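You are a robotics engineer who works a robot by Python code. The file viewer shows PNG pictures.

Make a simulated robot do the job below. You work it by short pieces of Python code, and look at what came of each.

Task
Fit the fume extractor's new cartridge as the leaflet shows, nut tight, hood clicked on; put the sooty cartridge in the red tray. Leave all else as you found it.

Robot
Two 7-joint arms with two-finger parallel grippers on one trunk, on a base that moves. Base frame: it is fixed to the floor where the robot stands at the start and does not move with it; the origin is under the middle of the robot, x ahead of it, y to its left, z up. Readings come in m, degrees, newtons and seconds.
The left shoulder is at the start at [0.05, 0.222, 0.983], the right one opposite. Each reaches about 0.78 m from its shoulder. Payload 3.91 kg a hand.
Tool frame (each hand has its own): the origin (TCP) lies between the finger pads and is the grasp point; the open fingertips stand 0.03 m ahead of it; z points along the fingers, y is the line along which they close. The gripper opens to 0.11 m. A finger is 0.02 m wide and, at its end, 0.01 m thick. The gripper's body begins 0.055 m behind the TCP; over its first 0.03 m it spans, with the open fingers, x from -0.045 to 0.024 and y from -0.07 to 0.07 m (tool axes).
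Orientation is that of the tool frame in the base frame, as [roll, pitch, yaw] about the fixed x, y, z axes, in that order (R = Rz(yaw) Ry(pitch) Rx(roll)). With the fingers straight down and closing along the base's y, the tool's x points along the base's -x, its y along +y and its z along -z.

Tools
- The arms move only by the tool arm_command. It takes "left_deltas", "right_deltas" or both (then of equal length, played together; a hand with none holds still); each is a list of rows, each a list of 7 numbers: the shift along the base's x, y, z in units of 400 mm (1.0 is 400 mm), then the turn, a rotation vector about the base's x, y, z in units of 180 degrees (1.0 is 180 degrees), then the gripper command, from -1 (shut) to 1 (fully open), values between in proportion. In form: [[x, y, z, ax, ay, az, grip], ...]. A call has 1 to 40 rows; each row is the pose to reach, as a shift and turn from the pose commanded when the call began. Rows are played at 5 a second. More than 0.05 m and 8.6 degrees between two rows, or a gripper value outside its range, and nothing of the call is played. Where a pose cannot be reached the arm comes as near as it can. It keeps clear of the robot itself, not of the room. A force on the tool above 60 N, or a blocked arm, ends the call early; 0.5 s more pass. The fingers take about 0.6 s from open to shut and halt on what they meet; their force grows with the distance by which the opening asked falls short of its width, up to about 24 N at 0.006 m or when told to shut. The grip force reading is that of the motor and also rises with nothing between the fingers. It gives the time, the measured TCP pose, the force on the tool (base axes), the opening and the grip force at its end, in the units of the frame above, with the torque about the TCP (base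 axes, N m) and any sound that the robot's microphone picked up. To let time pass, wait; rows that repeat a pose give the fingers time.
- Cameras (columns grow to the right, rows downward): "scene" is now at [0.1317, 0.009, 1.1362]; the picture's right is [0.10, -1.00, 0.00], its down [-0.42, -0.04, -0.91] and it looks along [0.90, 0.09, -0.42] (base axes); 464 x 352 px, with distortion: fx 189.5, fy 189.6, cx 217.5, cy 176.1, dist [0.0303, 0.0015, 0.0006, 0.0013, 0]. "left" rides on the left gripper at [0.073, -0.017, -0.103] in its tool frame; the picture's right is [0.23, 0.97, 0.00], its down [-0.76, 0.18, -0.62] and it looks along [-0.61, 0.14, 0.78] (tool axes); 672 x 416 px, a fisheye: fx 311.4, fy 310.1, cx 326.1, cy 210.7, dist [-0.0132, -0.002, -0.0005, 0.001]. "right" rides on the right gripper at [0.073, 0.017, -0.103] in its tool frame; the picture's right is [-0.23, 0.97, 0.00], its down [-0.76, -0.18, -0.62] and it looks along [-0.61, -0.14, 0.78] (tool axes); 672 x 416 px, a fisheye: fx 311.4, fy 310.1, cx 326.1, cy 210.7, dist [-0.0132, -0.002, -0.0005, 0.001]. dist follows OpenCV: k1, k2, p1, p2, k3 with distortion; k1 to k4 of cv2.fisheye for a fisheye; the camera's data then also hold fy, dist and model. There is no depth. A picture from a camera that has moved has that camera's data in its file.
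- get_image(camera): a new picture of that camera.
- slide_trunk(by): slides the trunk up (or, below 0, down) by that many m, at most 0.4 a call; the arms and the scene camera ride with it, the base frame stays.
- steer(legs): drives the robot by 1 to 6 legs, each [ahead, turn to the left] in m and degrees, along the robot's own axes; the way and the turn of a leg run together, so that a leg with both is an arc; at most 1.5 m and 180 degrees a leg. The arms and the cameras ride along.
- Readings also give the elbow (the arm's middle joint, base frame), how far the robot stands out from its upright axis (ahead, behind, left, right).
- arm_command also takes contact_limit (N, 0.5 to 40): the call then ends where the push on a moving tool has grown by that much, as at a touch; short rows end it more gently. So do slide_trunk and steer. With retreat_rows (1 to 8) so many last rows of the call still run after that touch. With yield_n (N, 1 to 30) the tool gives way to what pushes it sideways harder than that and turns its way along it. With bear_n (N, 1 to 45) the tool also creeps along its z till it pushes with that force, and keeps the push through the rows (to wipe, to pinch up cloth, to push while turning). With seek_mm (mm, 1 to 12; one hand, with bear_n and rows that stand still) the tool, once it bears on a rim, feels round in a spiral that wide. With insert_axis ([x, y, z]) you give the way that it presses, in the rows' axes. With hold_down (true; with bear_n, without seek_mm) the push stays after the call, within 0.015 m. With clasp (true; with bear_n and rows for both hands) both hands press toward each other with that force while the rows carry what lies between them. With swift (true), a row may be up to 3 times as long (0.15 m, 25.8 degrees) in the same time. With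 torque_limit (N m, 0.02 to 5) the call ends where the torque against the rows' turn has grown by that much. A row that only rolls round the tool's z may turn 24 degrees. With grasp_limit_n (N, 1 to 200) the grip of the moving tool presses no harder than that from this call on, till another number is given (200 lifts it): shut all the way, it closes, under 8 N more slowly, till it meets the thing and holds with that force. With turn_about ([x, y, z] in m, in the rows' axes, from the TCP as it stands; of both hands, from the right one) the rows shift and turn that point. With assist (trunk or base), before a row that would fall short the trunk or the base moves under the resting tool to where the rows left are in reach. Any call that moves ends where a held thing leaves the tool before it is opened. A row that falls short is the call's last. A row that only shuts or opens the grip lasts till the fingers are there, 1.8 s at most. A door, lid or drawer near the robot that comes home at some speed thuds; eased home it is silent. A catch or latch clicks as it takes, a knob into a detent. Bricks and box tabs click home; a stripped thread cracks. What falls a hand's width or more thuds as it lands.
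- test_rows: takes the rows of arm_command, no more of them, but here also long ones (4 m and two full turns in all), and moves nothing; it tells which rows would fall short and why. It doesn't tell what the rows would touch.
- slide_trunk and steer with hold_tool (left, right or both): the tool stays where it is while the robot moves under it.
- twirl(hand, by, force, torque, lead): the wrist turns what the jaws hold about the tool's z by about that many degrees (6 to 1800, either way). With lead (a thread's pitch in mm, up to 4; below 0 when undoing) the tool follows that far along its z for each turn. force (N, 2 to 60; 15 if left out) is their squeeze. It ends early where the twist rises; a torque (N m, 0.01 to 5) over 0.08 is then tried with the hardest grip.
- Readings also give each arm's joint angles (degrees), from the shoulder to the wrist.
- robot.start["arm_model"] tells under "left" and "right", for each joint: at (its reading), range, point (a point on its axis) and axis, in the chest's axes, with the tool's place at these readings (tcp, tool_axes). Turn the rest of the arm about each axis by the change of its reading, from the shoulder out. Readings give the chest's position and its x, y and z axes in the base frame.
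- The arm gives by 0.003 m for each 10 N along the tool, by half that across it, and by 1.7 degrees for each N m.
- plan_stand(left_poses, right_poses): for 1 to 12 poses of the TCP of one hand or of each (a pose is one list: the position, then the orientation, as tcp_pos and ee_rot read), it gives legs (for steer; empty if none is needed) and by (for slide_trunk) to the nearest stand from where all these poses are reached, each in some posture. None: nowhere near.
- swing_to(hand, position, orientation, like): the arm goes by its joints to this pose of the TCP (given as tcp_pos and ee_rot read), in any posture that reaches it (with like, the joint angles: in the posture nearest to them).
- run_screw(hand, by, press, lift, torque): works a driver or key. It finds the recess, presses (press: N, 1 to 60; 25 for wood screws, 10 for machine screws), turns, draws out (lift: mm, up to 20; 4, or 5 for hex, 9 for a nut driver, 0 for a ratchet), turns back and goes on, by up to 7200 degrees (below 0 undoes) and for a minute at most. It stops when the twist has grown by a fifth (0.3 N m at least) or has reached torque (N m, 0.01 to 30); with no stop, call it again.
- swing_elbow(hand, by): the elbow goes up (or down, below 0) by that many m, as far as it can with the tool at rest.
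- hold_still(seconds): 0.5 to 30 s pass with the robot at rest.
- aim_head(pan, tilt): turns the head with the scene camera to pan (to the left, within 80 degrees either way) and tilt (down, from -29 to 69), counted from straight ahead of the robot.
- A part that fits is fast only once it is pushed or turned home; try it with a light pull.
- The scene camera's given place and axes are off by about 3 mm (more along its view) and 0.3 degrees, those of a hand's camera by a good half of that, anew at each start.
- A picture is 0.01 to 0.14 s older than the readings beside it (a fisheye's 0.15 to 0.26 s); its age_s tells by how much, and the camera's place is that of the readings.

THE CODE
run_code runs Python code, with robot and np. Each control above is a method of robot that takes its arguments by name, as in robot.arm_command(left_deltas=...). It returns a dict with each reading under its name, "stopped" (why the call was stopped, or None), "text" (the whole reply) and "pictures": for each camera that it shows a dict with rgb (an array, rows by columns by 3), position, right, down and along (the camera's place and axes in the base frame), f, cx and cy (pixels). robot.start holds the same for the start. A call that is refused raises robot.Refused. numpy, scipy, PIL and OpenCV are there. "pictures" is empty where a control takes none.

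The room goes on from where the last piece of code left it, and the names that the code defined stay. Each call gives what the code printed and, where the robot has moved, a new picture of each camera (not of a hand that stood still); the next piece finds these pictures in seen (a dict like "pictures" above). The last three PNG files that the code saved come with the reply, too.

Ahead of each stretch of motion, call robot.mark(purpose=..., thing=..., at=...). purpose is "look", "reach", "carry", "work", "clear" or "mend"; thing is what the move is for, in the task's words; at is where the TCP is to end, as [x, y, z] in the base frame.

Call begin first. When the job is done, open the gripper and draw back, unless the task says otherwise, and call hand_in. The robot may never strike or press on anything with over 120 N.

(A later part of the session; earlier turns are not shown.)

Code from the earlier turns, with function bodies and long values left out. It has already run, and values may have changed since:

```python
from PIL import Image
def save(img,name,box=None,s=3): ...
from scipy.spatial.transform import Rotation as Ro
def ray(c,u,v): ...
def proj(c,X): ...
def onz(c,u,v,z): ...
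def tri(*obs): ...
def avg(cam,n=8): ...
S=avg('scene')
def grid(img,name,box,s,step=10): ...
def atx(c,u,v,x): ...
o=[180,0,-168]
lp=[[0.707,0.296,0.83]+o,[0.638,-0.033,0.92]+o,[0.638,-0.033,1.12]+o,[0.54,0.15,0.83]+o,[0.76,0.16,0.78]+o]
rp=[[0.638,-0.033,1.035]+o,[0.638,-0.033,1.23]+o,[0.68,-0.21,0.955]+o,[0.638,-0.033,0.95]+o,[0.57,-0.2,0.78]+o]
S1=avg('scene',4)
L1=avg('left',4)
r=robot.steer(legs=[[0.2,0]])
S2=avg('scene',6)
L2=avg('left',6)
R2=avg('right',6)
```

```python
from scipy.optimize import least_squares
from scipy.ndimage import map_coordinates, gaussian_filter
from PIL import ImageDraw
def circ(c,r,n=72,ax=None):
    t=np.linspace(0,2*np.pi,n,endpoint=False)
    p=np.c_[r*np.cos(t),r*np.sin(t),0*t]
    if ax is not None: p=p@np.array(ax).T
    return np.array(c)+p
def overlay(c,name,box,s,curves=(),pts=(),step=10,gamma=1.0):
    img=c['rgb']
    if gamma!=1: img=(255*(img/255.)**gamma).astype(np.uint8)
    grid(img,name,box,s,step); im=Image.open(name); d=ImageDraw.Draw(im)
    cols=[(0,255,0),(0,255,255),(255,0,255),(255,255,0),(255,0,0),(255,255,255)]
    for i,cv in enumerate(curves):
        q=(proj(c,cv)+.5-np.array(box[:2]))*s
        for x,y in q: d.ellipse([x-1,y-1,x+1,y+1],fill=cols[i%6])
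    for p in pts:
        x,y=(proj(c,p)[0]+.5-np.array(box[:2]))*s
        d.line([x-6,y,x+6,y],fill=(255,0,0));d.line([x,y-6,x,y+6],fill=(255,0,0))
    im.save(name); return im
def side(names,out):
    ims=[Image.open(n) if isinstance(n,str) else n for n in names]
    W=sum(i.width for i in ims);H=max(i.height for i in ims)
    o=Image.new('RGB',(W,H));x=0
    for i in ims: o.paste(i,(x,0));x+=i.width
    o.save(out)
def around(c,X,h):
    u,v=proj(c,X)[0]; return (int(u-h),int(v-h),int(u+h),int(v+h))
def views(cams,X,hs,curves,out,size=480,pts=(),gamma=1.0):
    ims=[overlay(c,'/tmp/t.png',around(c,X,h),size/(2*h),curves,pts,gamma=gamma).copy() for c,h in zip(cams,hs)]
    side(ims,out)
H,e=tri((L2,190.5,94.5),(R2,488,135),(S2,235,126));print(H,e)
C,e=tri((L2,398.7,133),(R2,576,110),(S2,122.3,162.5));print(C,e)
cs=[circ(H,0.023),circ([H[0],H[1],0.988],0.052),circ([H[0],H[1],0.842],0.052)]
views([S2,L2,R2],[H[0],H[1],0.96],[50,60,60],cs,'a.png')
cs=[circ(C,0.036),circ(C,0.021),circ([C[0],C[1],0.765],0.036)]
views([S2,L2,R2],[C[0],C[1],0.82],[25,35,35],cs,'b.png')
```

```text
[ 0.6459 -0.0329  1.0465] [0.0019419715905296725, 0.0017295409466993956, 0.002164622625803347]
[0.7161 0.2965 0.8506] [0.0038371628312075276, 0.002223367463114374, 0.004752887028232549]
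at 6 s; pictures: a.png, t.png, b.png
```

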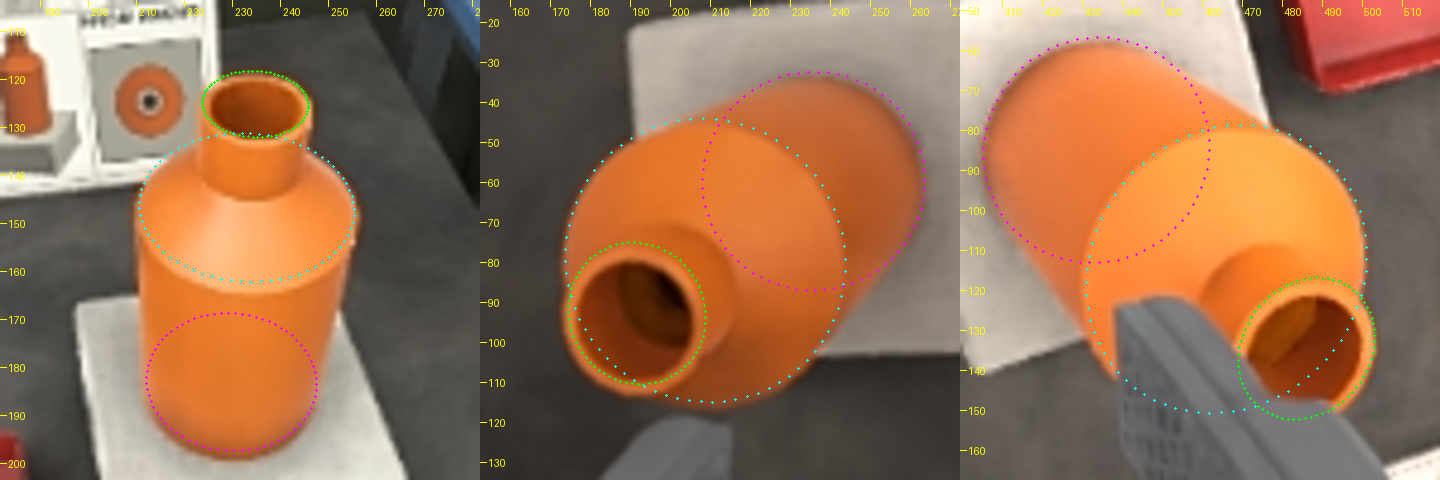

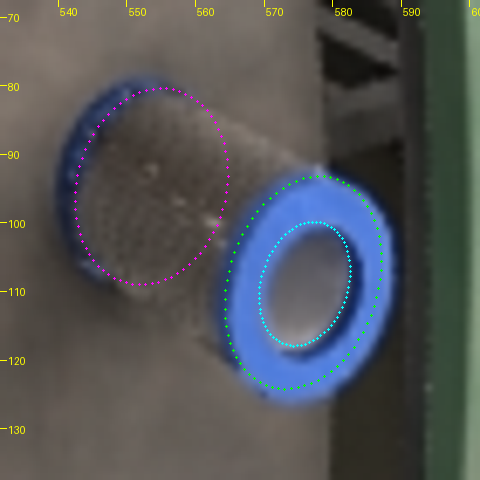

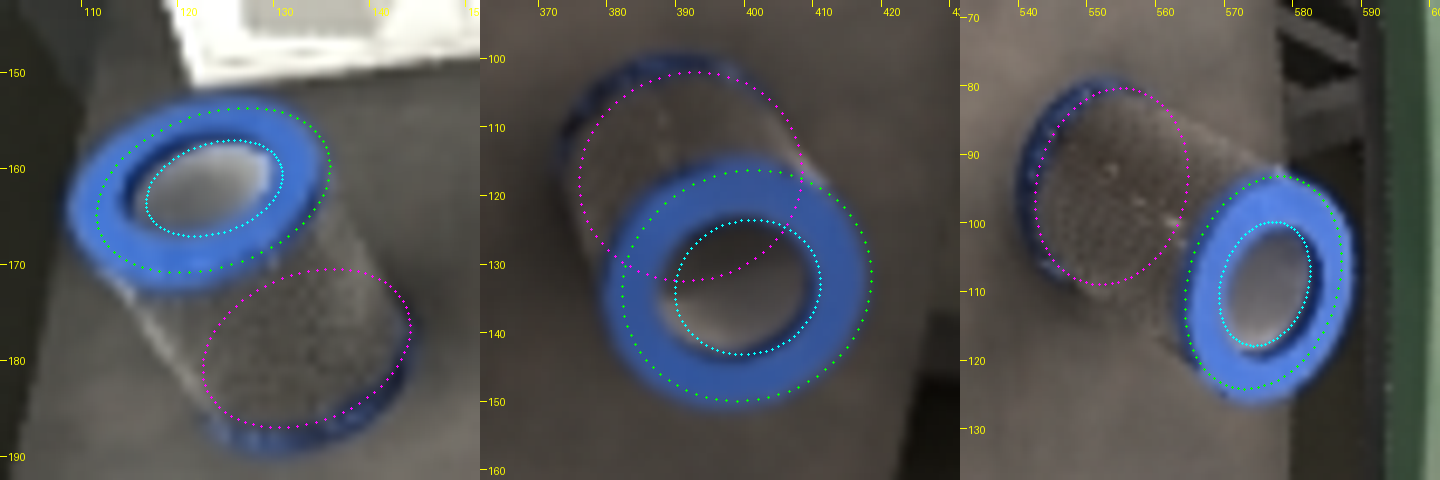

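```python
from scipy.spatial.transform import Slerp
from scipy.interpolate import PchipInterpolator
ST={}
def upd(r):
    for k,v in r.items():
        if k not in('pictures',): ST[k]=v
    return r
upd(robot.get_image(camera='scene')); 
if 'left_tcp_pos' not in ST: upd(r)
R0=Ro.from_euler('xyz',[180,0,180],degrees=True)
def ori(yaw=0,tilt=0): return Ro.from_euler('z',yaw,degrees=True)*Ro.from_euler('y',-tilt,degrees=True)*R0
def pos(h): return np.array(ST[h+'_tcp_pos'],float)
def rot(h): return Ro.from_euler('xyz',ST[h+'_ee_rot'],degrees=True)
G={'left':1.0,'right':1.0}
def gw(w): return float(np.clip(w/0.11*2-1,-1,1))
def dense(h,wps,rc=0.04):
    # wps: list of (pos, rot or None, grip or None); rounded corners
    Ps=[pos(h)];Rs=[rot(h)];Gs=[G[h]]
    for p,R,g in wps:
        Ps.append(Ps[-1] if p is None else np.array(p,float));Rs.append(Rs[-1] if R is None else R);Gs.append(Gs[-1] if g is None else g)
    V=np.array([np.r_[p,(R*Rs[0].inv()).as_rotvec(),g] for p,R,g in zip(Ps,Rs,Gs)])
    def ln(d): return max(np.linalg.norm(d[:3]),np.linalg.norm(d[3:6])*0.05/np.radians(8.6),1e-6)
    out=[V[0]]
    for i in range(1,len(V)-1):
        a=V[i]+(V[i-1]-V[i])*min(0.5,rc/ln(V[i]-V[i-1])); b=V[i]+(V[i+1]-V[i])*min(0.5,rc/ln(V[i+1]-V[i]))
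        for t in np.linspace(0,1,12): out.append((1-t)**2*a+2*t*(1-t)*V[i]+t*t*b)
    out.append(V[-1]); out=np.array(out)
    s=np.r_[0,np.cumsum([ln(d) for d in np.diff(out,axis=0)])]
    return s,out,Ps[0]
def ease(n):
    k=min(3,max(1,n//2)); v=np.array([min(1,(i+1)/(k+0.0+0.5),(n-i)/(k+0.5)) for i in range(n)]); return np.cumsum(v)/v.sum()
def need(s,step):
    for n in range(1,200):
        e=np.r_[0,ease(n)]
        if np.diff(e).max()*s[-1]<=step: return n
def mkrows(d,n):
    s,out,p0=d; q=np.array([np.interp(ease(n)*s[-1],s,out[:,j]) for j in range(7)]).T
    return [list(map(float,np.r_[(x[:3]-p0)/0.4,x[3:6]/np.pi,np.clip(x[6],-1,1)])) for x in q]
def show(r,hs=('left','right')):
    print('t',r.get('t'),'stopped',r.get('stopped'))
    for h in hs:
        print(' ',h,r[h+'_tcp_pos'],r[h+'_ee_rot'],'F',r[h+'_ft_force'],'T',r[h+'_wrist_torque'],'w',r[h+'_grip_width'],'gf',r[h+'_grasp_force'],'q',r[h+'_joint angles'])
    skip=('t:','left_','right_','trunk travel','robot x','stands out','chest ','head pan')
    for l in r['text'].split('\n'):
        if not l.startswith(skip): print('  >',l)
def plan(left=None,right=None,step=0.042,rc=0.04,hold=0):
    D={h:dense(h,w,rc) for h,w in(('left',left),('right',right)) if w}
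    n=max(need(d[0],step) for d in D.values())
    a={h+'_deltas':mkrows(d,n) for h,d in D.items()}
    for k in a: a[k]+= [a[k][-1]]*hold
    return a
def go(left=None,right=None,step=0.042,rc=0.04,hold=0,**kw):
    a=plan(left,right,step,rc,hold)
    r=upd(robot.arm_command(**a,**kw))
    for k in a: G[k[:-7]]=a[k][-1][6]
    show(r,[k[:-7] for k in a]); return r
def test(left=None,right=None,step=0.042,rc=0.04):
    print(robot.test_rows(**plan(left,right,step,rc))['text'])
def grip(h,g,n=1,**kw):
    r=upd(robot.arm_command(**{h+'_deltas':[[0,0,0,0,0,0,g]]*n},**kw));G[h]=g;show(r,[h]);return r
print(ST['left_tcp_pos'],ST['right_tcp_pos'])
Rh=ori(12)
test(right=[([0.645,-0.033,1.17],Rh,gw(0.075)),([0.645,-0.033,1.05],None,None),([0.645,-0.033,1.24],None,None),([0.72,-0.19,1.22],None,None),([0.72,-0.19,0.97],None,None)],left=[([0.66,0.22,1.17],ori(0,25),None)],step=0.048)
```

```text
[0.59, 0.1191, 1.2886] [0.5518, -0.2011, 1.2467]
every row is in reach
at 6 s; pictures: scene
```

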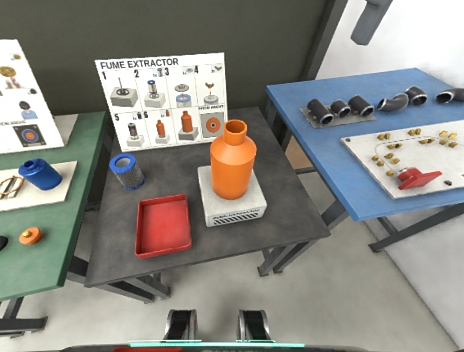

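```python
robot.mark(purpose="reach",thing="hood",at=[0.645,-0.033,1.05])
r=go(right=[([0.645,-0.033,1.17],Rh,gw(0.075)),([0.645,-0.033,1.105],None,None)],left=[([0.68,0.24,1.15],ori(0,25),None)])
L3=avg('left',6);R3=avg('right',4);S3=avg('scene',4)
im=Image.fromarray(L3['rgb']).crop((120,30,480,280)).rotate(180).resize((1440,1000),Image.BICUBIC);im.save('a.png')
cs=[circ(H,0.023),circ([H[0],H[1],0.988],0.052),circ([H[0],H[1],0.842],0.052)]
views([S3,R3],[H[0],H[1],1.02],[50,130],cs,'b.png',size=700)
```

```text
t 8.0 stopped None
  left [0.6733, 0.2415, 1.151] [180.0, 25.0, 179.9] F [-0.6, 0.4, 1.1] T [-0.02, 0.01, 0.03] w 0.1101 gf 0.1 q [120.4, 55.3, -100.6, 108.8, -89.0, 83.2, -127.2]
  right [0.6413, -0.0315, 1.1068] [179.9, 0.3, -168.0] F [0.1, 0.8, -0.7] T [0.0, 0.04, -0.02] w 0.0752 gf 0.0 q [112.5, 18.3, -98.4, 88.6, -68.9, 89.4, -123.0]
  > left joints allow a turn about the tool's z of: [40.0, -300.0]
  > right joints allow a turn about the tool's z of: [320.0, -50.0]
at 8 s; pictures: scene, right, left, a.png, t.png, b.png
```

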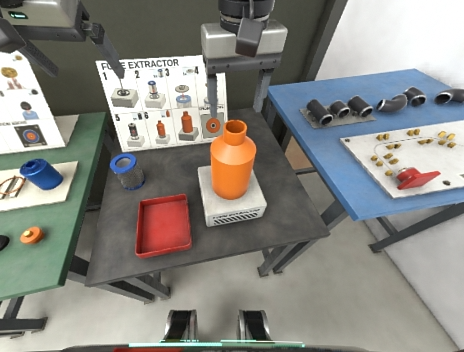

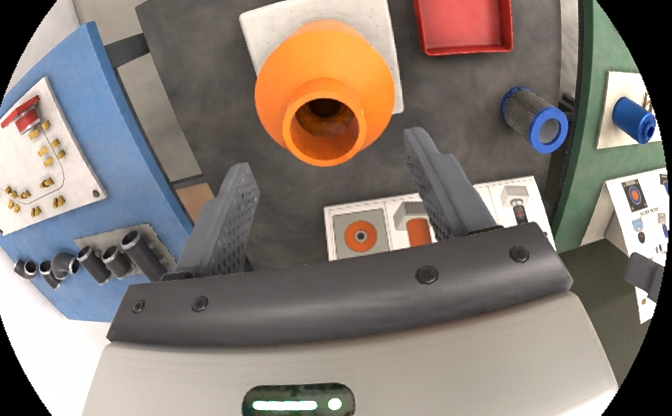

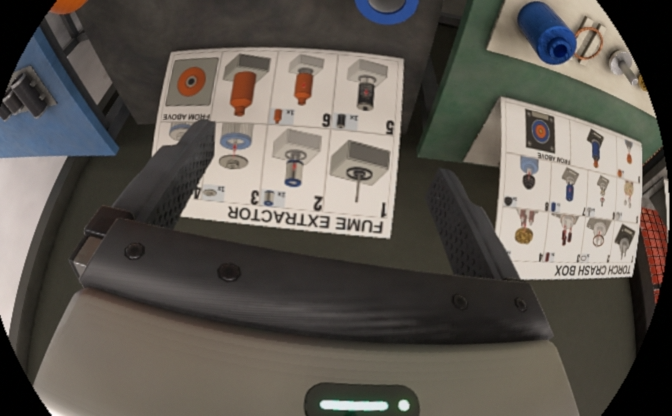

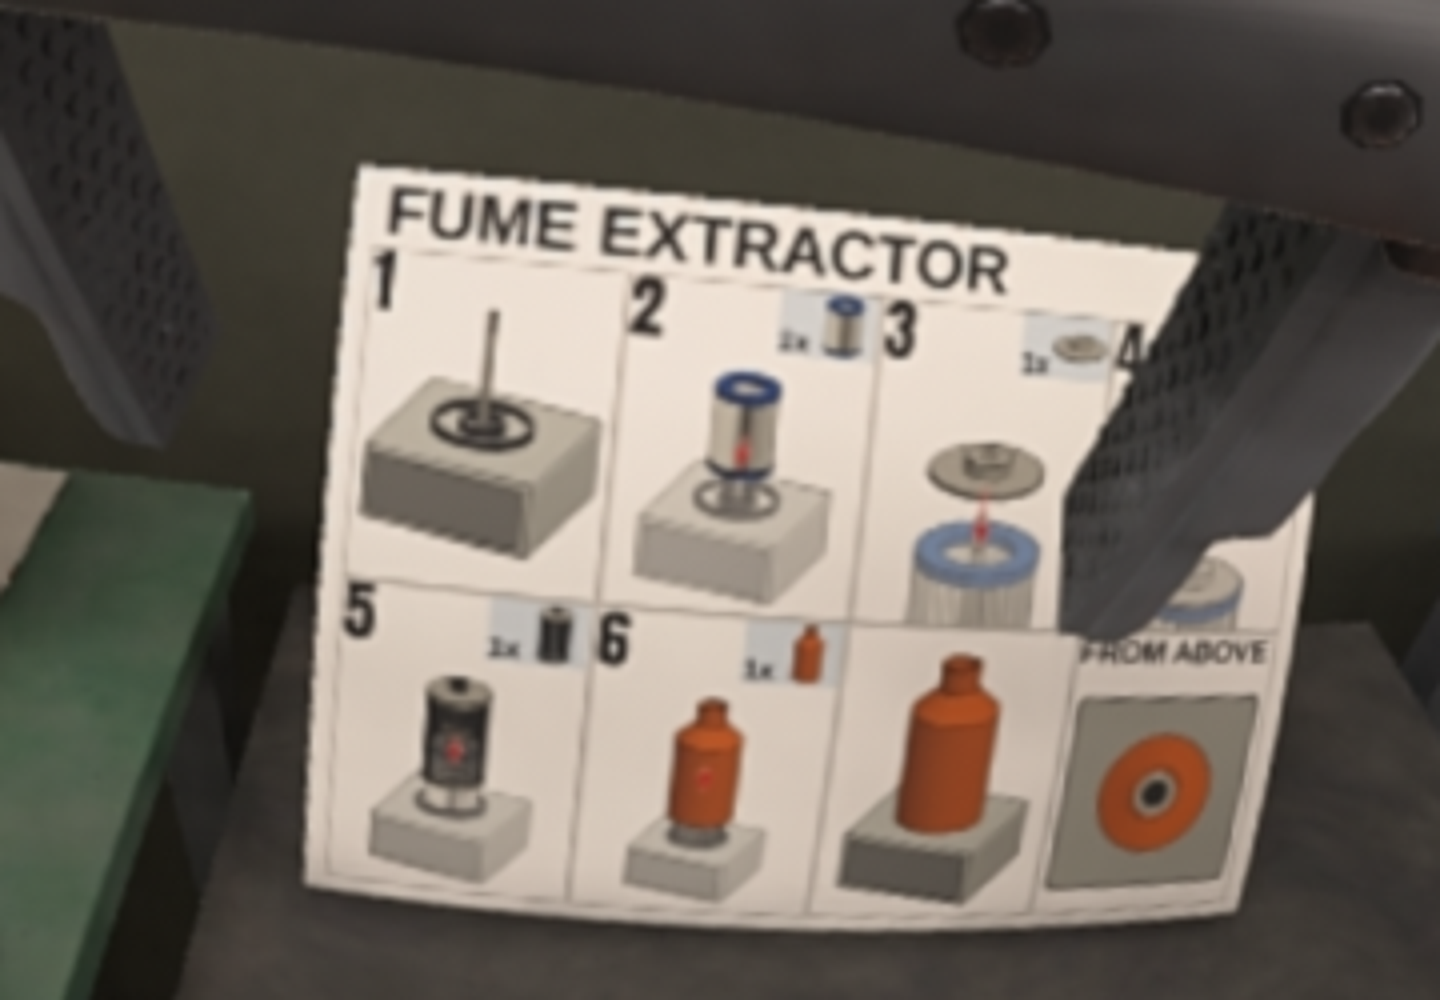

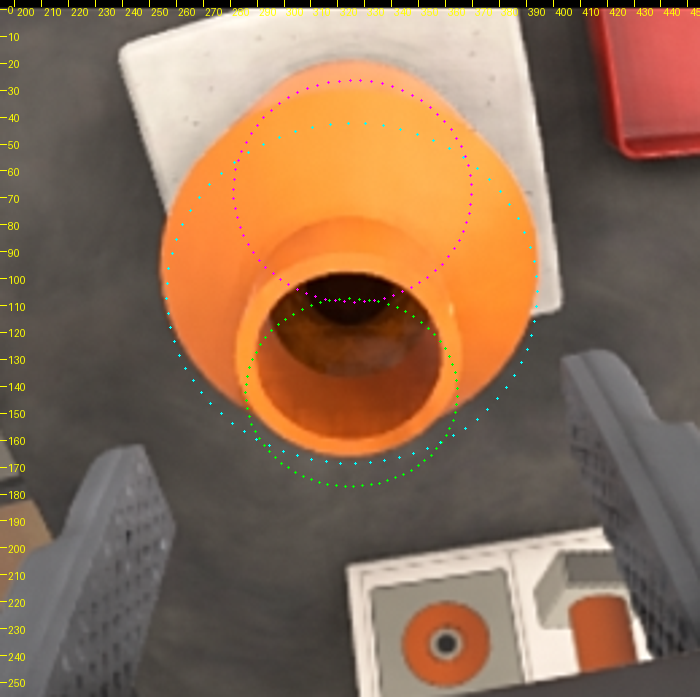

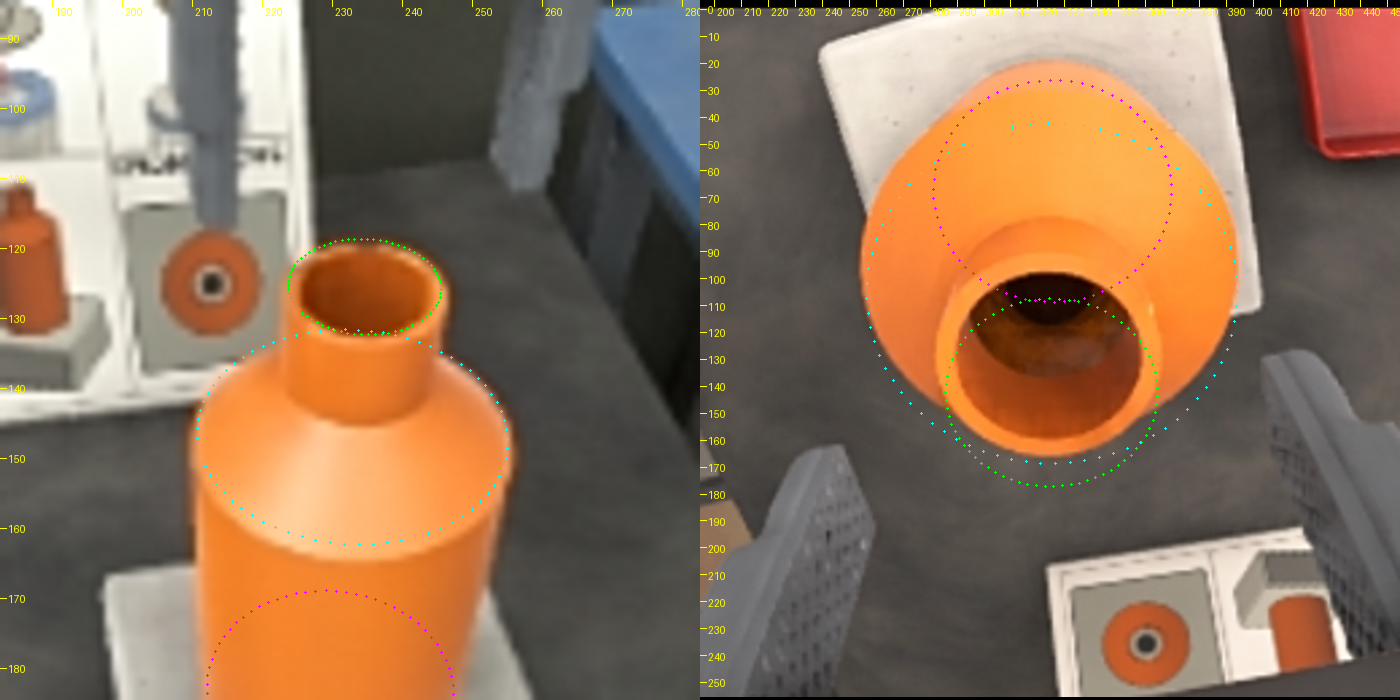

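```python
def edges(c,pts3,w=4,chan=None,sign=0,sig=0.7,closed=True):
    img=c['rgb'].astype(float)
    img=np.stack([gaussian_filter(img[...,k],sig) for k in range(3)],-1)
    q=proj(c,pts3); t=np.roll(q,-1,0)-np.roll(q,1,0); n=np.c_[t[:,1],-t[:,0]]; n/=np.linalg.norm(n,axis=1)[:,None]
    if np.mean(np.sum(n*(q-q.mean(0)),1))<0: n=-n
    s=np.arange(-w,w+.01,0.25); out=[];st=[]
    for p,nn in zip(q,n):
        xy=p+s[:,None]*nn
        prof=np.stack([map_coordinates(img[...,k],[xy[:,1],xy[:,0]],order=3 if False else 1,mode='nearest') for k in range(3)],-1)
        d=prof[4:]-prof[:-4]
        g=np.linalg.norm(d,axis=1) if chan is None else sign*(d@np.array(chan))
        i=int(np.argmax(g)); m=(g>0.8*g[i])&(abs(np.arange(len(g))-i)<=4)
        ss=(s[2:-2][m]*g[m]).sum()/max(g[m].sum(),1e-9) if g[i]>0 else 0
        out.append(p+ss*nn); st.append(g[i] if 0<i<len(g)-1 else 0)
    return np.array(out),np.array(st),n
def fitc(cams,c0,r0,free='xyzr',w=4,chan=None,sign=0,thr=6,arc=None,it=3,wts=None):
    x=np.r_[c0,r0].astype(float); idx=['xyzr'.index(k) for k in free]
    for k in range(it):
        obs=[]
        for j,c in enumerate(cams):
            e,st,n=edges(c,circ(x[:3],x[3]),w if k==0 else max(2,w*0.6),chan,sign); m=st>thr
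            if arc is not None:
                a=arc[j] if isinstance(arc,list) else arc
                if a is not None: m&=((np.arange(72)*5-a[0])%360<=(a[1]-a[0]))
            obs.append((c,e,m,n,1 if wts is None else wts[j]))
        def f(p):
            y=x.copy();y[idx]=p
            return np.concatenate([wt*np.sum((proj(c,circ(y[:3],y[3]))-e)*n,1)[m] for c,e,m,n,wt in obs])
        s=least_squares(f,x[idx],loss='soft_l1',f_scale=0.4,x_scale=0.001); x[idx]=s.x
    print('fit',x,'rms',np.sqrt(np.mean(s.fun**2)).round(2),'med',np.median(abs(s.fun)).round(2),'n',len(s.fun)); return x
print(tri((R3,323.5,128),(S3,234.5,126.5)),tri((R3,323.5,128),(S3,234.5,126.5),(L1,195,214),(S1,229.7,78),(S,252.6,124.5)))
x=fitc([R3],[0.639,-0.034,1.048],0.0193,'xyr',chan=[1,1,1],sign=1)
x=fitc([R3,S3,L1,S1],x[:3],x[3],'xyzr',w=2.5,chan=[1,1,1],sign=1)
H=x[:3]
views([S3,R3,L1],H,[25,60,25],[circ(H,x[3]),circ(H,0.0235),circ([H[0],H[1],1.018],0.0235)],'b.png')
```

```text
(array([ 0.6326, -0.0326,  1.0534]), [0.0009639245826308216, 0.0009639245826307791]) (array([ 0.6334, -0.0321,  1.0525]), [0.001559822688668737, 0.0004816266251449419, 0.0013983955277516178, 0.0026657094264785045, 0.0016256597009110115])
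fit [ 0.6361 -0.0333  1.048   0.0195] rms 0.15 med 0.09 n 72
fit [ 0.6345 -0.0332  1.0516  0.019 ] rms 0.46 med 0.32 n 274
at 8 s; pictures: t.png, b.png
```

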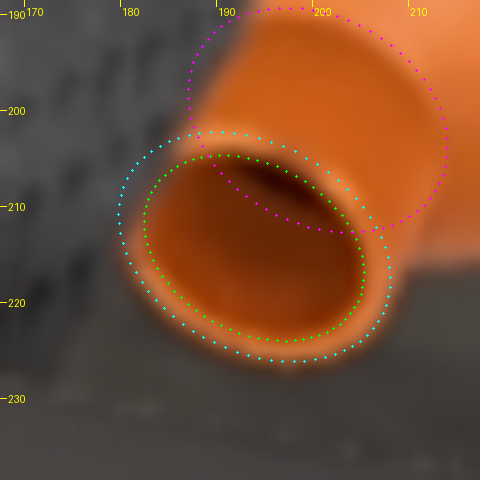

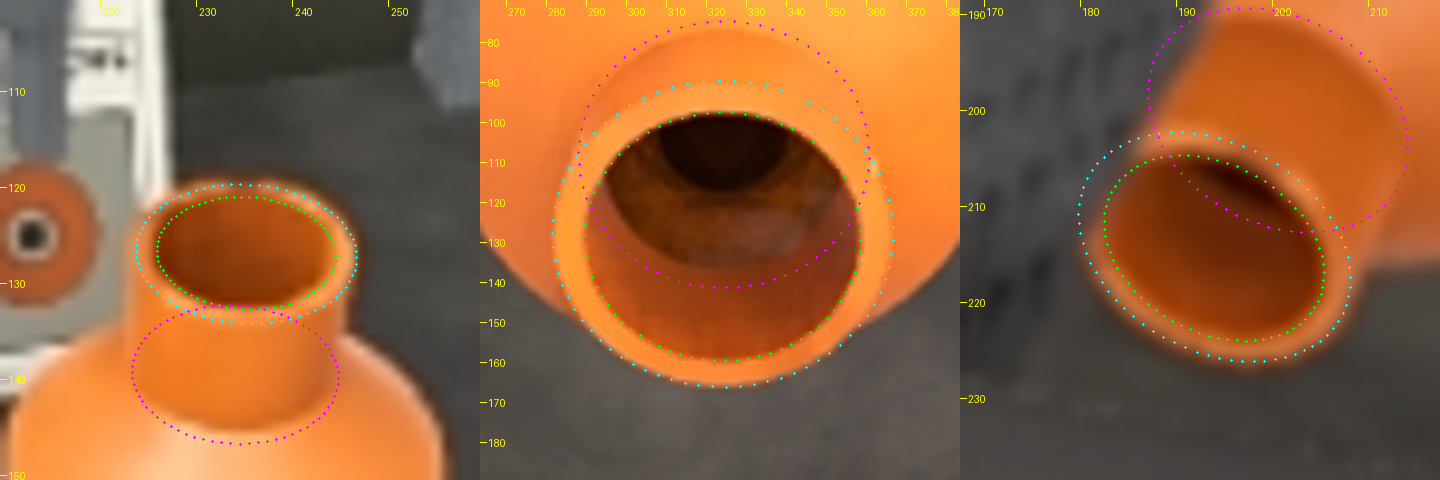

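```python
robot.mark(purpose="reach",thing="hood",at=[0.6345,-0.0332,1.055])
r=go(right=[([0.6345,-0.0332,1.08],Rh,None),([0.6345,-0.0332,1.055],None,None)],step=0.025)
r=grip('right',-1)
HG=pos('right');HR=rot('right')
R4=avg('right',3);S4=avg('scene',3)
```

```text
t 9.0 stopped None
  right [0.6352, -0.0359, 1.0539] [179.9, 0.3, -167.9] F [0.5, 0.3, -0.3] T [0.01, 0.0, 0.0] w 0.0752 gf 0.0 q [109.1, 19.5, -102.6, 93.3, -72.5, 83.1, -120.9]
  > right joints allow a turn about the tool's z of: [320.0, -50.0]
t 9.9 stopped None
  right [0.6354, -0.0344, 1.0543] [179.7, 0.4, -167.9] F [-0.3, 3.1, -0.1] T [-0.03, 0.0, 0.0] w 0.0477 gf 23.8 q [109.0, 19.5, -102.5, 93.4, -72.5, 83.0, -120.9]
  > right joints allow a turn about the tool's z of: [320.0, -50.0]
at 10 s; pictures: scene, right
```

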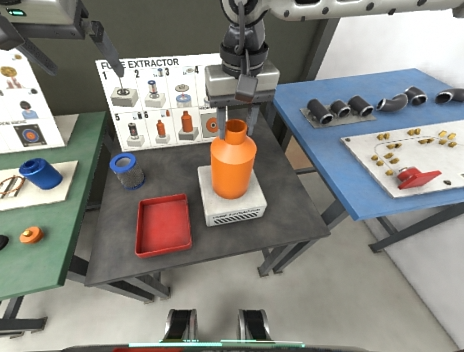

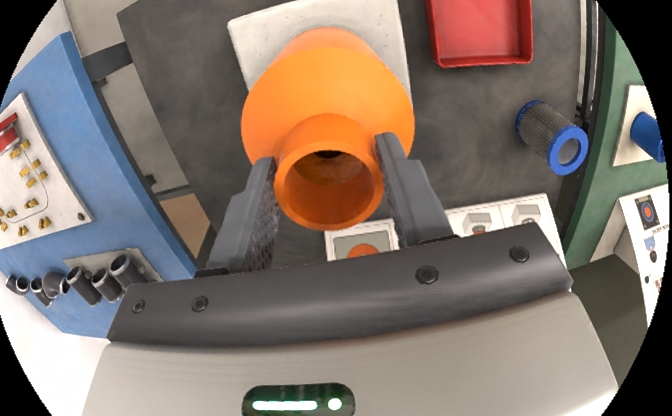

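```python
def rel(h,d,n,g=None,rv=(0,0,0),hold=0,**kw):
    g=G[h] if g is None else g
    rows=[list(map(float,np.r_[np.array(d)*(i+1)/n/0.4,np.array(rv)*(i+1)/n/180,g])) for i in range(n)]
    rows+=[rows[-1]]*hold
    r=upd(robot.arm_command(**{h+'_deltas':rows},**kw));G[h]=g;show(r,[h]);return r
robot.mark(purpose="work",thing="hood",at=[0.635,-0.034,1.075])
r=rel('right',[0,0.0015,0.02],6)
S5=avg('scene',3)
side([overlay(c,'/tmp/t.png',(185,90,285,240),5).copy() for c in (S4,S5)],'a.png')
```

```text
t 11.7 stopped None
  right [0.6345, -0.0344, 1.075] [179.7, 0.3, -167.9] F [-0.5, 0.6, -2.5] T [0.02, 0.0, 0.02] w 0.0477 gf 24.4 q [110.6, 19.4, -100.9, 92.5, -70.8, 85.3, -121.3]
  > right joints allow a turn about the tool's z of: [320.0, -50.0]
  > heard: pop
at 12 s; pictures: scene, right, t.png, a.png
```

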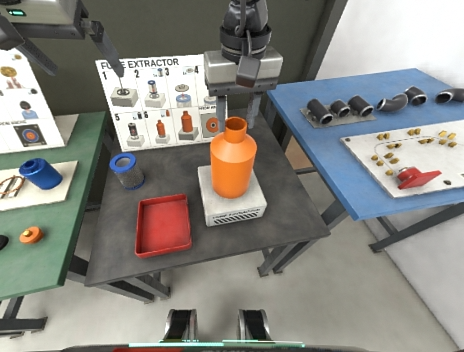

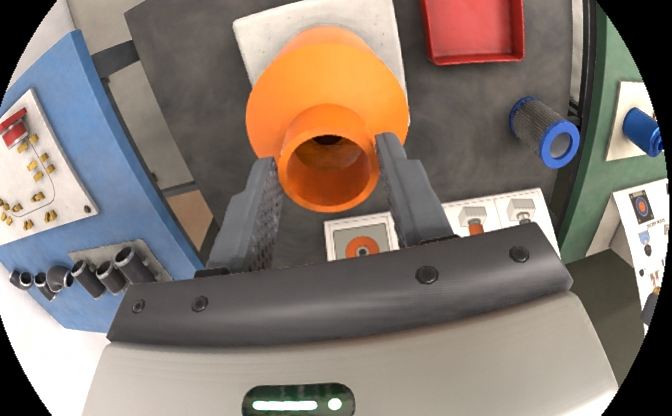

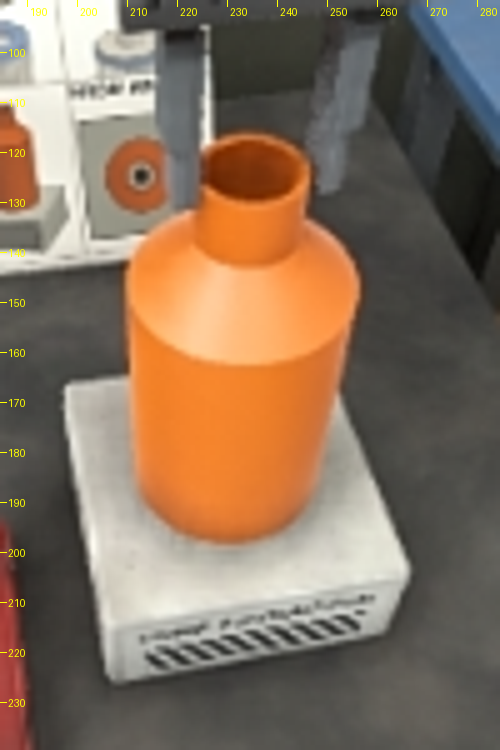

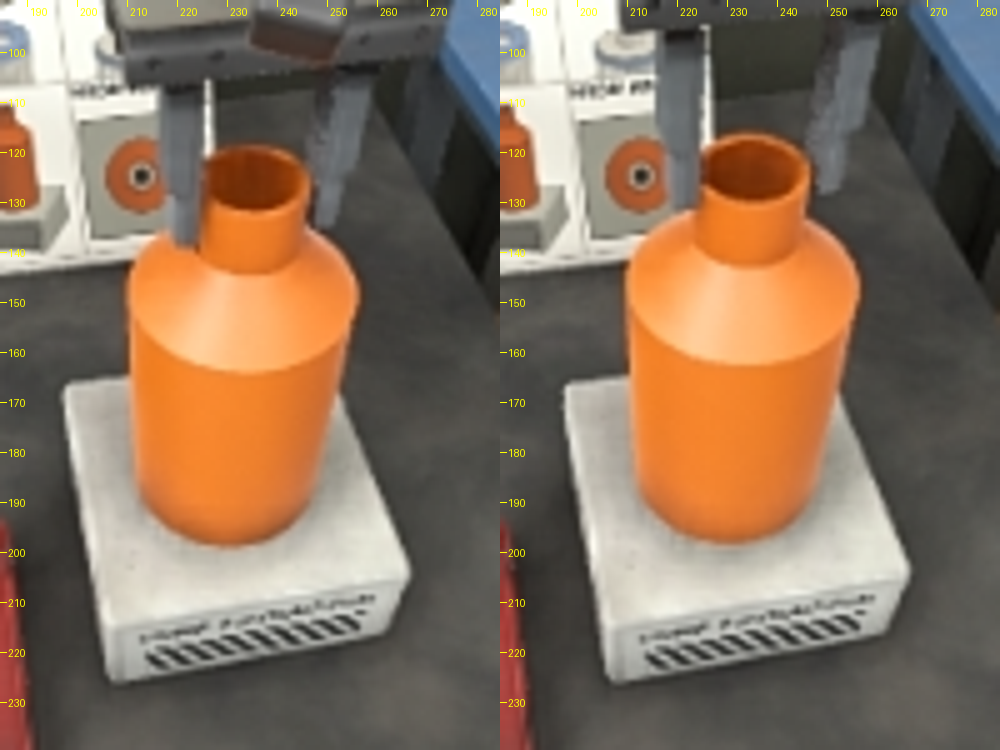

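```python
R5=avg('right',3)
x4=fitc([R4],[0.6345,-0.0335,1.052],0.019,'xyz',w=6,chan=[1,1,1],sign=1)
x5=fitc([R5],[0.6345,-0.0335,1.058],0.019,'xyz',w=8,chan=[1,1,1],sign=1)
print('blue',tri((S3,354,220),(S1,323,159)),tri((S3,266,85),(S1,259,65.5),(S,277,143)))
print('table FR',onz(S3,329.5,234,0.765),onz(S3,258,106.5,0.765),onz(S3,84,285,0.765))
HP=np.array([0.68,-0.195])
views([S3,R3],[*HP,0.765],[70,110],[circ([*HP,0.765],0.053)],'a.png',size=600)
test(right=[([0.6345,-0.0344,1.275],None,None),([*HP,1.26],None,None),([*HP,0.99],None,None)])
```

```text
fit [ 0.6331 -0.0335  1.0517  0.019 ] rms 0.51 med 0.16 n 71
fit [ 0.6322 -0.0325  1.0571  0.019 ] rms 0.67 med 0.16 n 70
blue (array([ 0.5199, -0.3259,  0.8632]), [0.0012095440235677301, 0.0012095440235676811]) (array([ 1.1936, -0.218 ,  0.8576]), [0.0003174631487799312, 0.0007308981169794486, 0.000446656681812309])
table FR [ 0.5229 -0.3154  0.765 ] [ 1.1665 -0.1939  0.765 ] [0.3938 0.3249 0.765 ]
every row is in reach
at 12 s; pictures: scene, t.png, a.png
```

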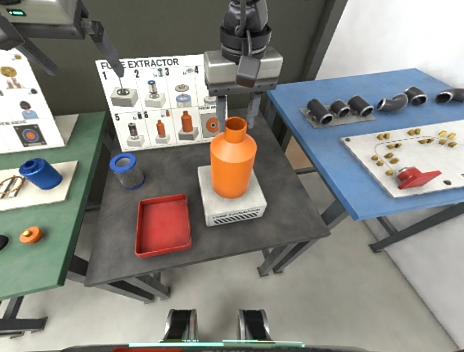

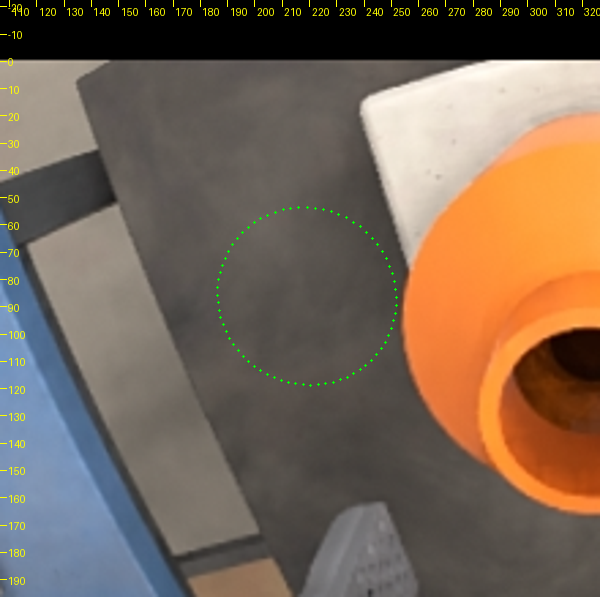

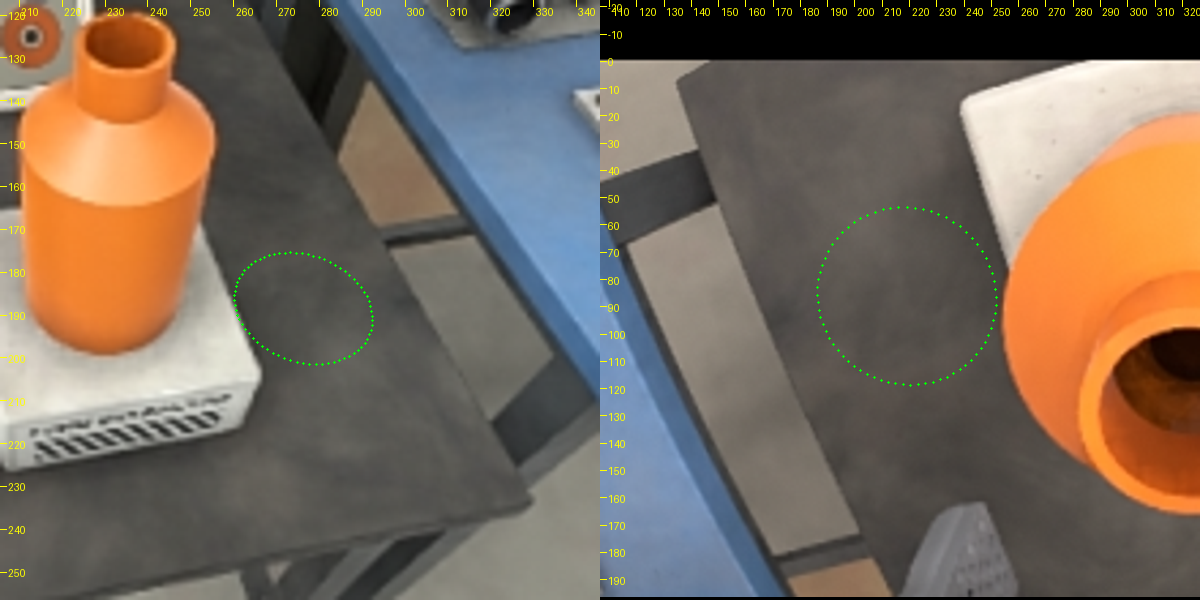

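```python
robot.mark(purpose="carry",thing="hood",at=[0.68,-0.195,0.993])
r=go(right=[([0.635,-0.034,1.275],None,None)],step=0.03)
S6=avg('scene',4)
grid(S6['rgb'],'a.png',(170,20,300,240),5)
```

```text
t 14.1 stopped None
  right [0.6358, -0.0337, 1.2732] [179.7, 0.3, -167.9] F [0.2, -0.2, -1.5] T [-0.02, 0.01, 0.01] w 0.0477 gf 24.3 q [128.8, 11.3, -94.5, 66.5, -55.6, 107.3, -132.6]
  > right joints allow a turn about the tool's z of: [330.0, -40.0]
at 14 s; pictures: scene, right, a.png
```

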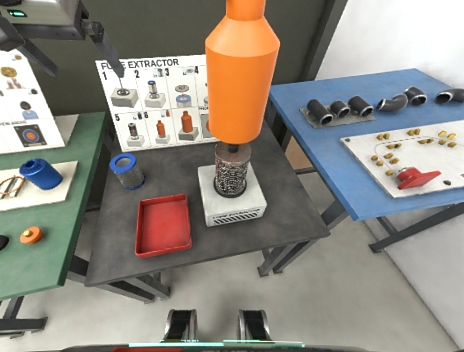

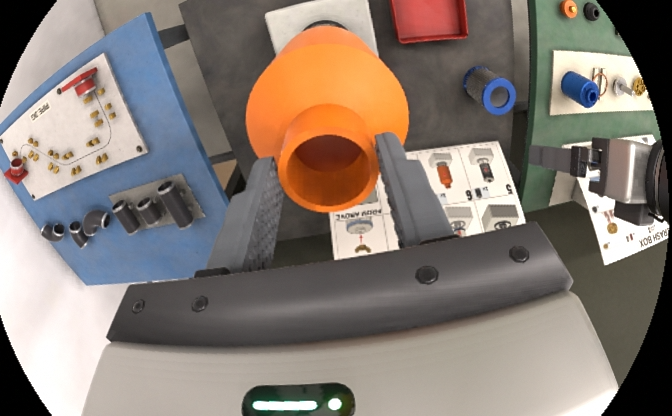

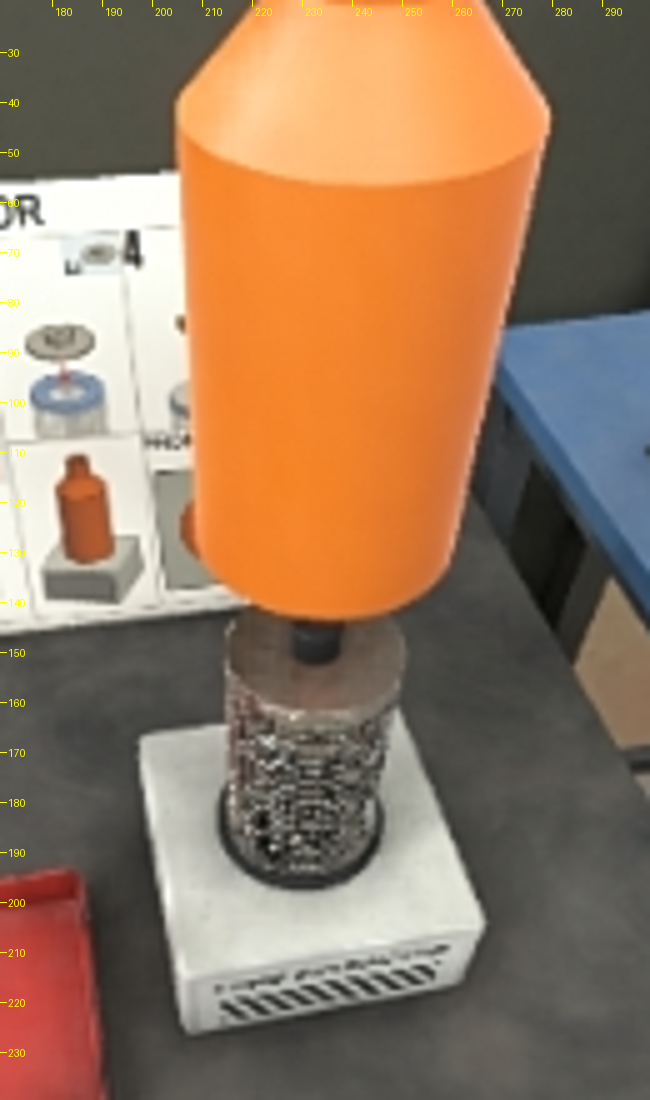

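```python
r=go(right=[([0.68,-0.195,1.27],None,None),([0.68,-0.195,1.012],None,None)],rc=0.05)
r=rel('right',[0,0,-0.03],8,contact_limit=3)
```

```text
t 17.1 stopped None
  right [0.6794, -0.1934, 1.0132] [179.7, 0.3, -167.9] F [0.5, -0.1, -1.9] T [-0.02, 0.01, -0.03] w 0.0477 gf 24.0 q [106.3, 41.2, -108.9, 94.2, -78.3, 81.1, -141.7]
  > right joints allow a turn about the tool's z of: [320.0, -30.0]
t 19.3 stopped stopped in row 8 (right hand): the force on the tool changed by as much as was asked; the commanded pose now lies on the row's line, as far along as the tool got
  right [0.6809, -0.1943, 0.9884] [179.8, 0.3, -167.9] F [0.7, 0.5, -2.2] T [-0.02, 0.02, 0.0] w 0.0477 gf 24.3 q [103.5, 40.8, -109.6, 93.7, -80.4, 78.6, -141.6]
  > right joints allow a turn about the tool's z of: [320.0, -30.0]
  > stopped in row 8 (right hand): the force on the tool changed by as much as was asked; the commanded pose now lies on the row's line, as far along as the tool got
at 19 s; pictures: scene, right
```

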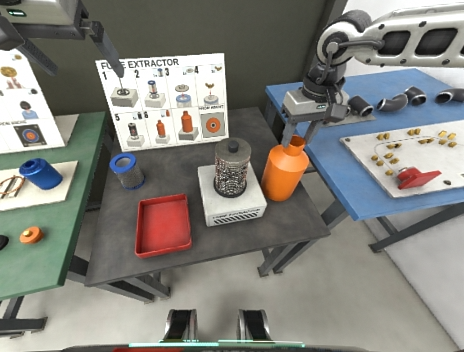

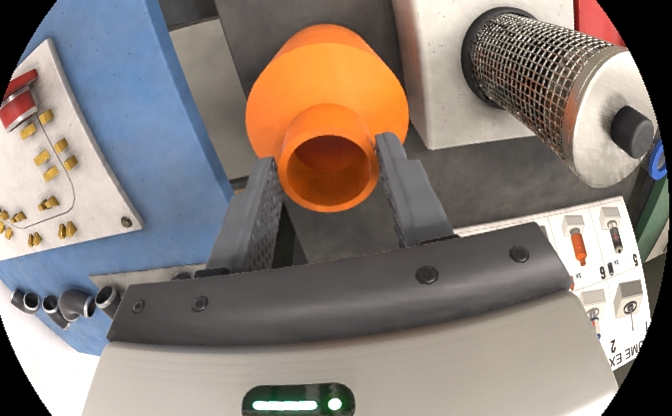

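```python
S7=avg('scene',4);R7=avg('right',4)
HPz=pos('right')
K,e=tri((S7,233.3,144),(R7,641.5,138));print(K,e)
grid(R7['rgb'],'a.png',(440,0,672,210),5)
grid(S7['rgb'],'b.png',(195,125,315,230),9)
```

```text
[ 0.6374 -0.0335  0.9978] [0.0016482467408455586, 0.00164824674084534]
at 19 s; pictures: a.png, b.png
```

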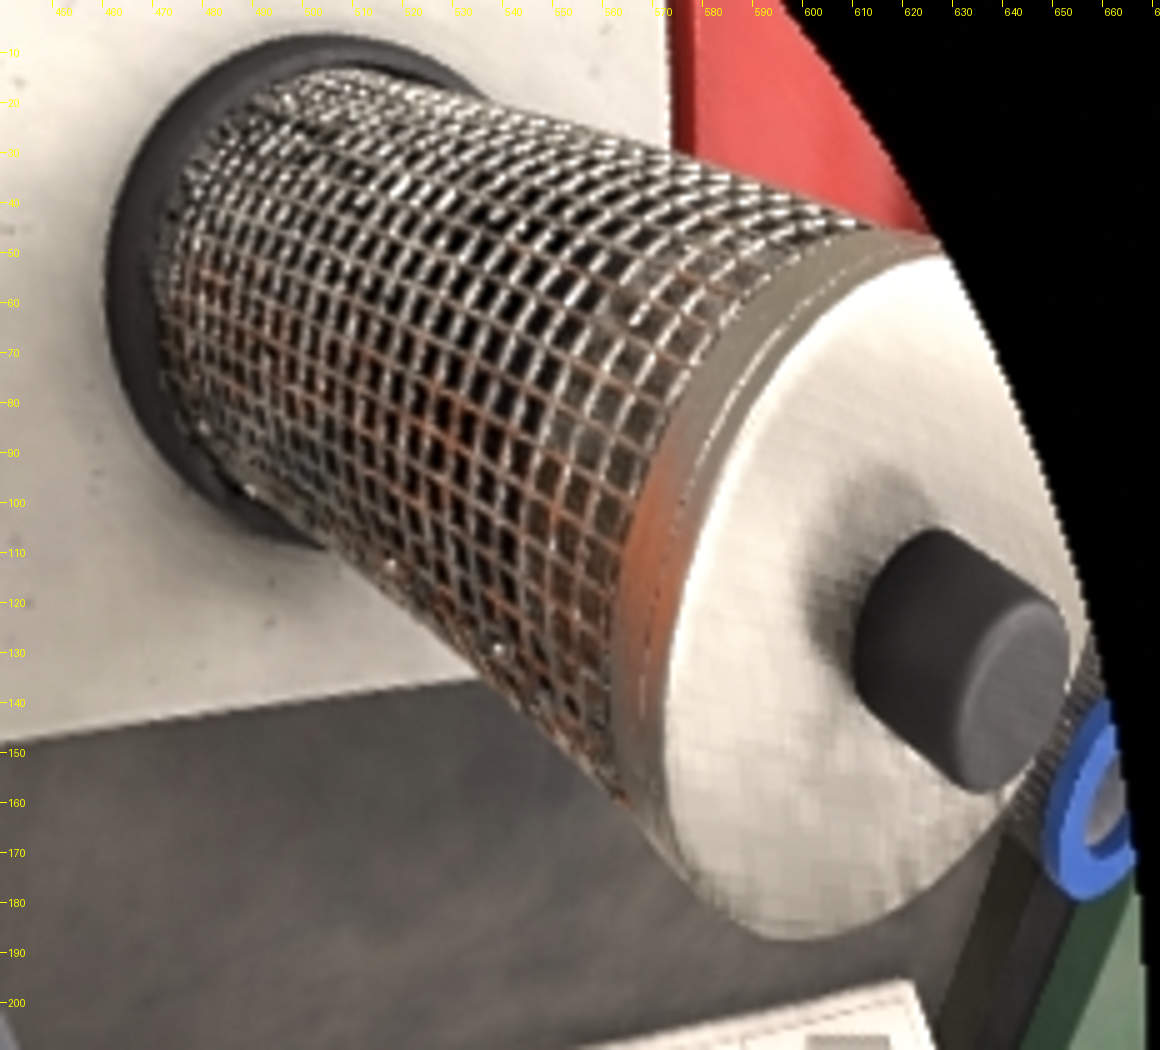

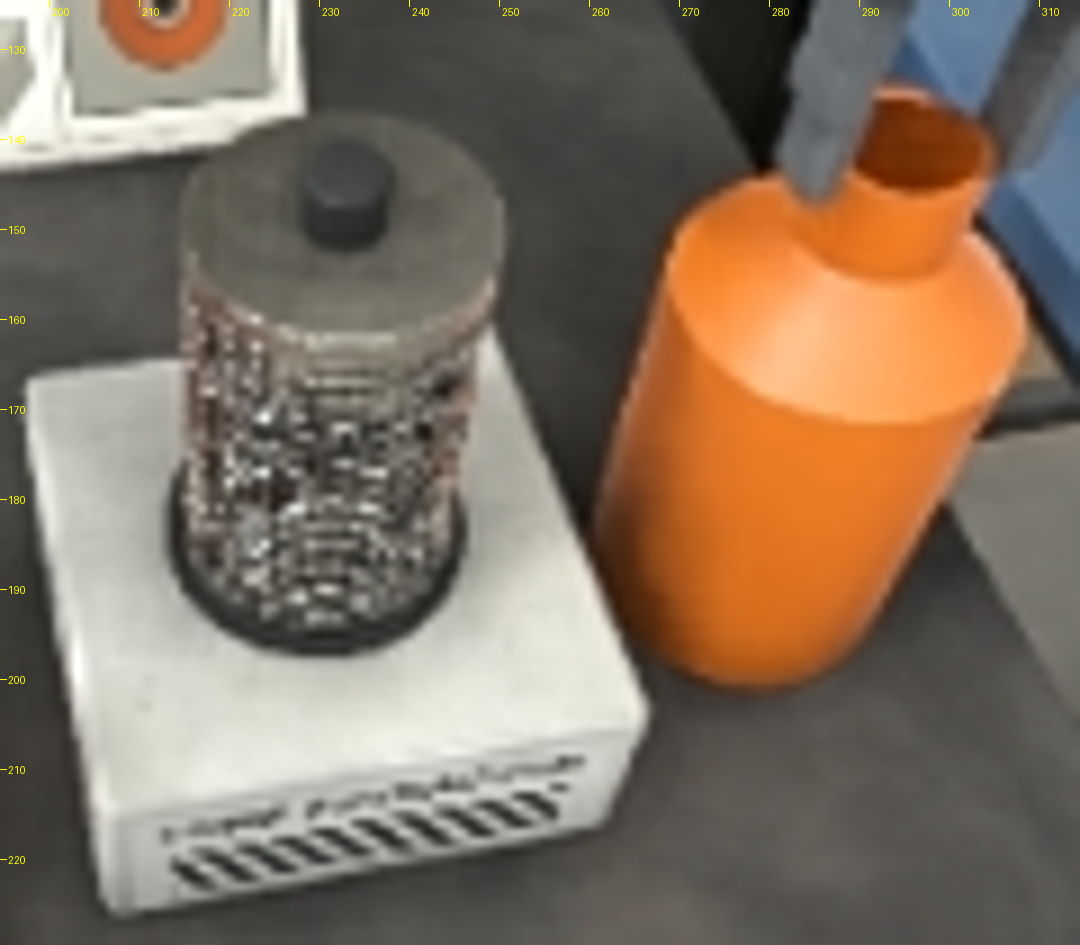

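```python
robot.mark(purpose="clear",thing="hood",at=[0.66,-0.24,1.10])
r=rel('right',[0,0,-0.0007],1,g=gw(0.075))
robot.mark(purpose="reach",thing="mesh sleeve",at=[0.635,-0.034,1.015])
Rl=ori(0)
r=go(right=[([0.681,-0.194,1.06],None,None),([0.65,-0.24,1.10],None,None)],left=[([0.635,-0.034,1.11],Rl,gw(0.05)),([0.635,-0.034,1.06],None,None)],hold=1)
S8=avg('scene',4);R8=avg('right',4);L8=avg('left',4)
AX=np.array([0.6345,-0.0335])
cs=[circ([*AX,0.982],0.043),circ([*AX,0.998],0.011),circ([*AX,0.842],0.049)]
views([S8,L8,R8],[*AX,0.96],[40,110,70],cs,'a.png')
```

```text
t 19.8 stopped None
  right [0.68, -0.193, 0.9882] [179.7, 0.3, -167.9] F [0.4, 0.1, -0.5] T [-0.04, -0.01, -0.02] w 0.0747 gf 0.2 q [103.3, 40.8, -109.5, 93.6, -80.5, 78.5, -141.6]
  > right joints allow a turn about the tool's z of: [320.0, -30.0]
t 22.5 stopped None
  left [0.6357, -0.0336, 1.0612] [179.9, -0.1, -179.7] F [-0.8, -0.3, -0.5] T [-0.01, -0.02, 0.0] w 0.0501 gf 0.1 q [107.9, 5.8, -100.0, 81.4, -71.1, 85.1, -106.8]
  right [0.6509, -0.2409, 1.1003] [179.7, 0.3, -167.9] F [-0.1, -0.3, 0.0] T [-0.03, 0.01, 0.01] w 0.0747 gf 0.0 q [116.1, 50.1, -105.1, 98.1, -72.9, 92.7, -145.6]
  > left joints allow a turn about the tool's z of: [60.0, -310.0]
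  > right joints allow a turn about the tool's z of: [330.0, -20.0]
at 23 s; pictures: scene, right, left, t.png, a.png
```

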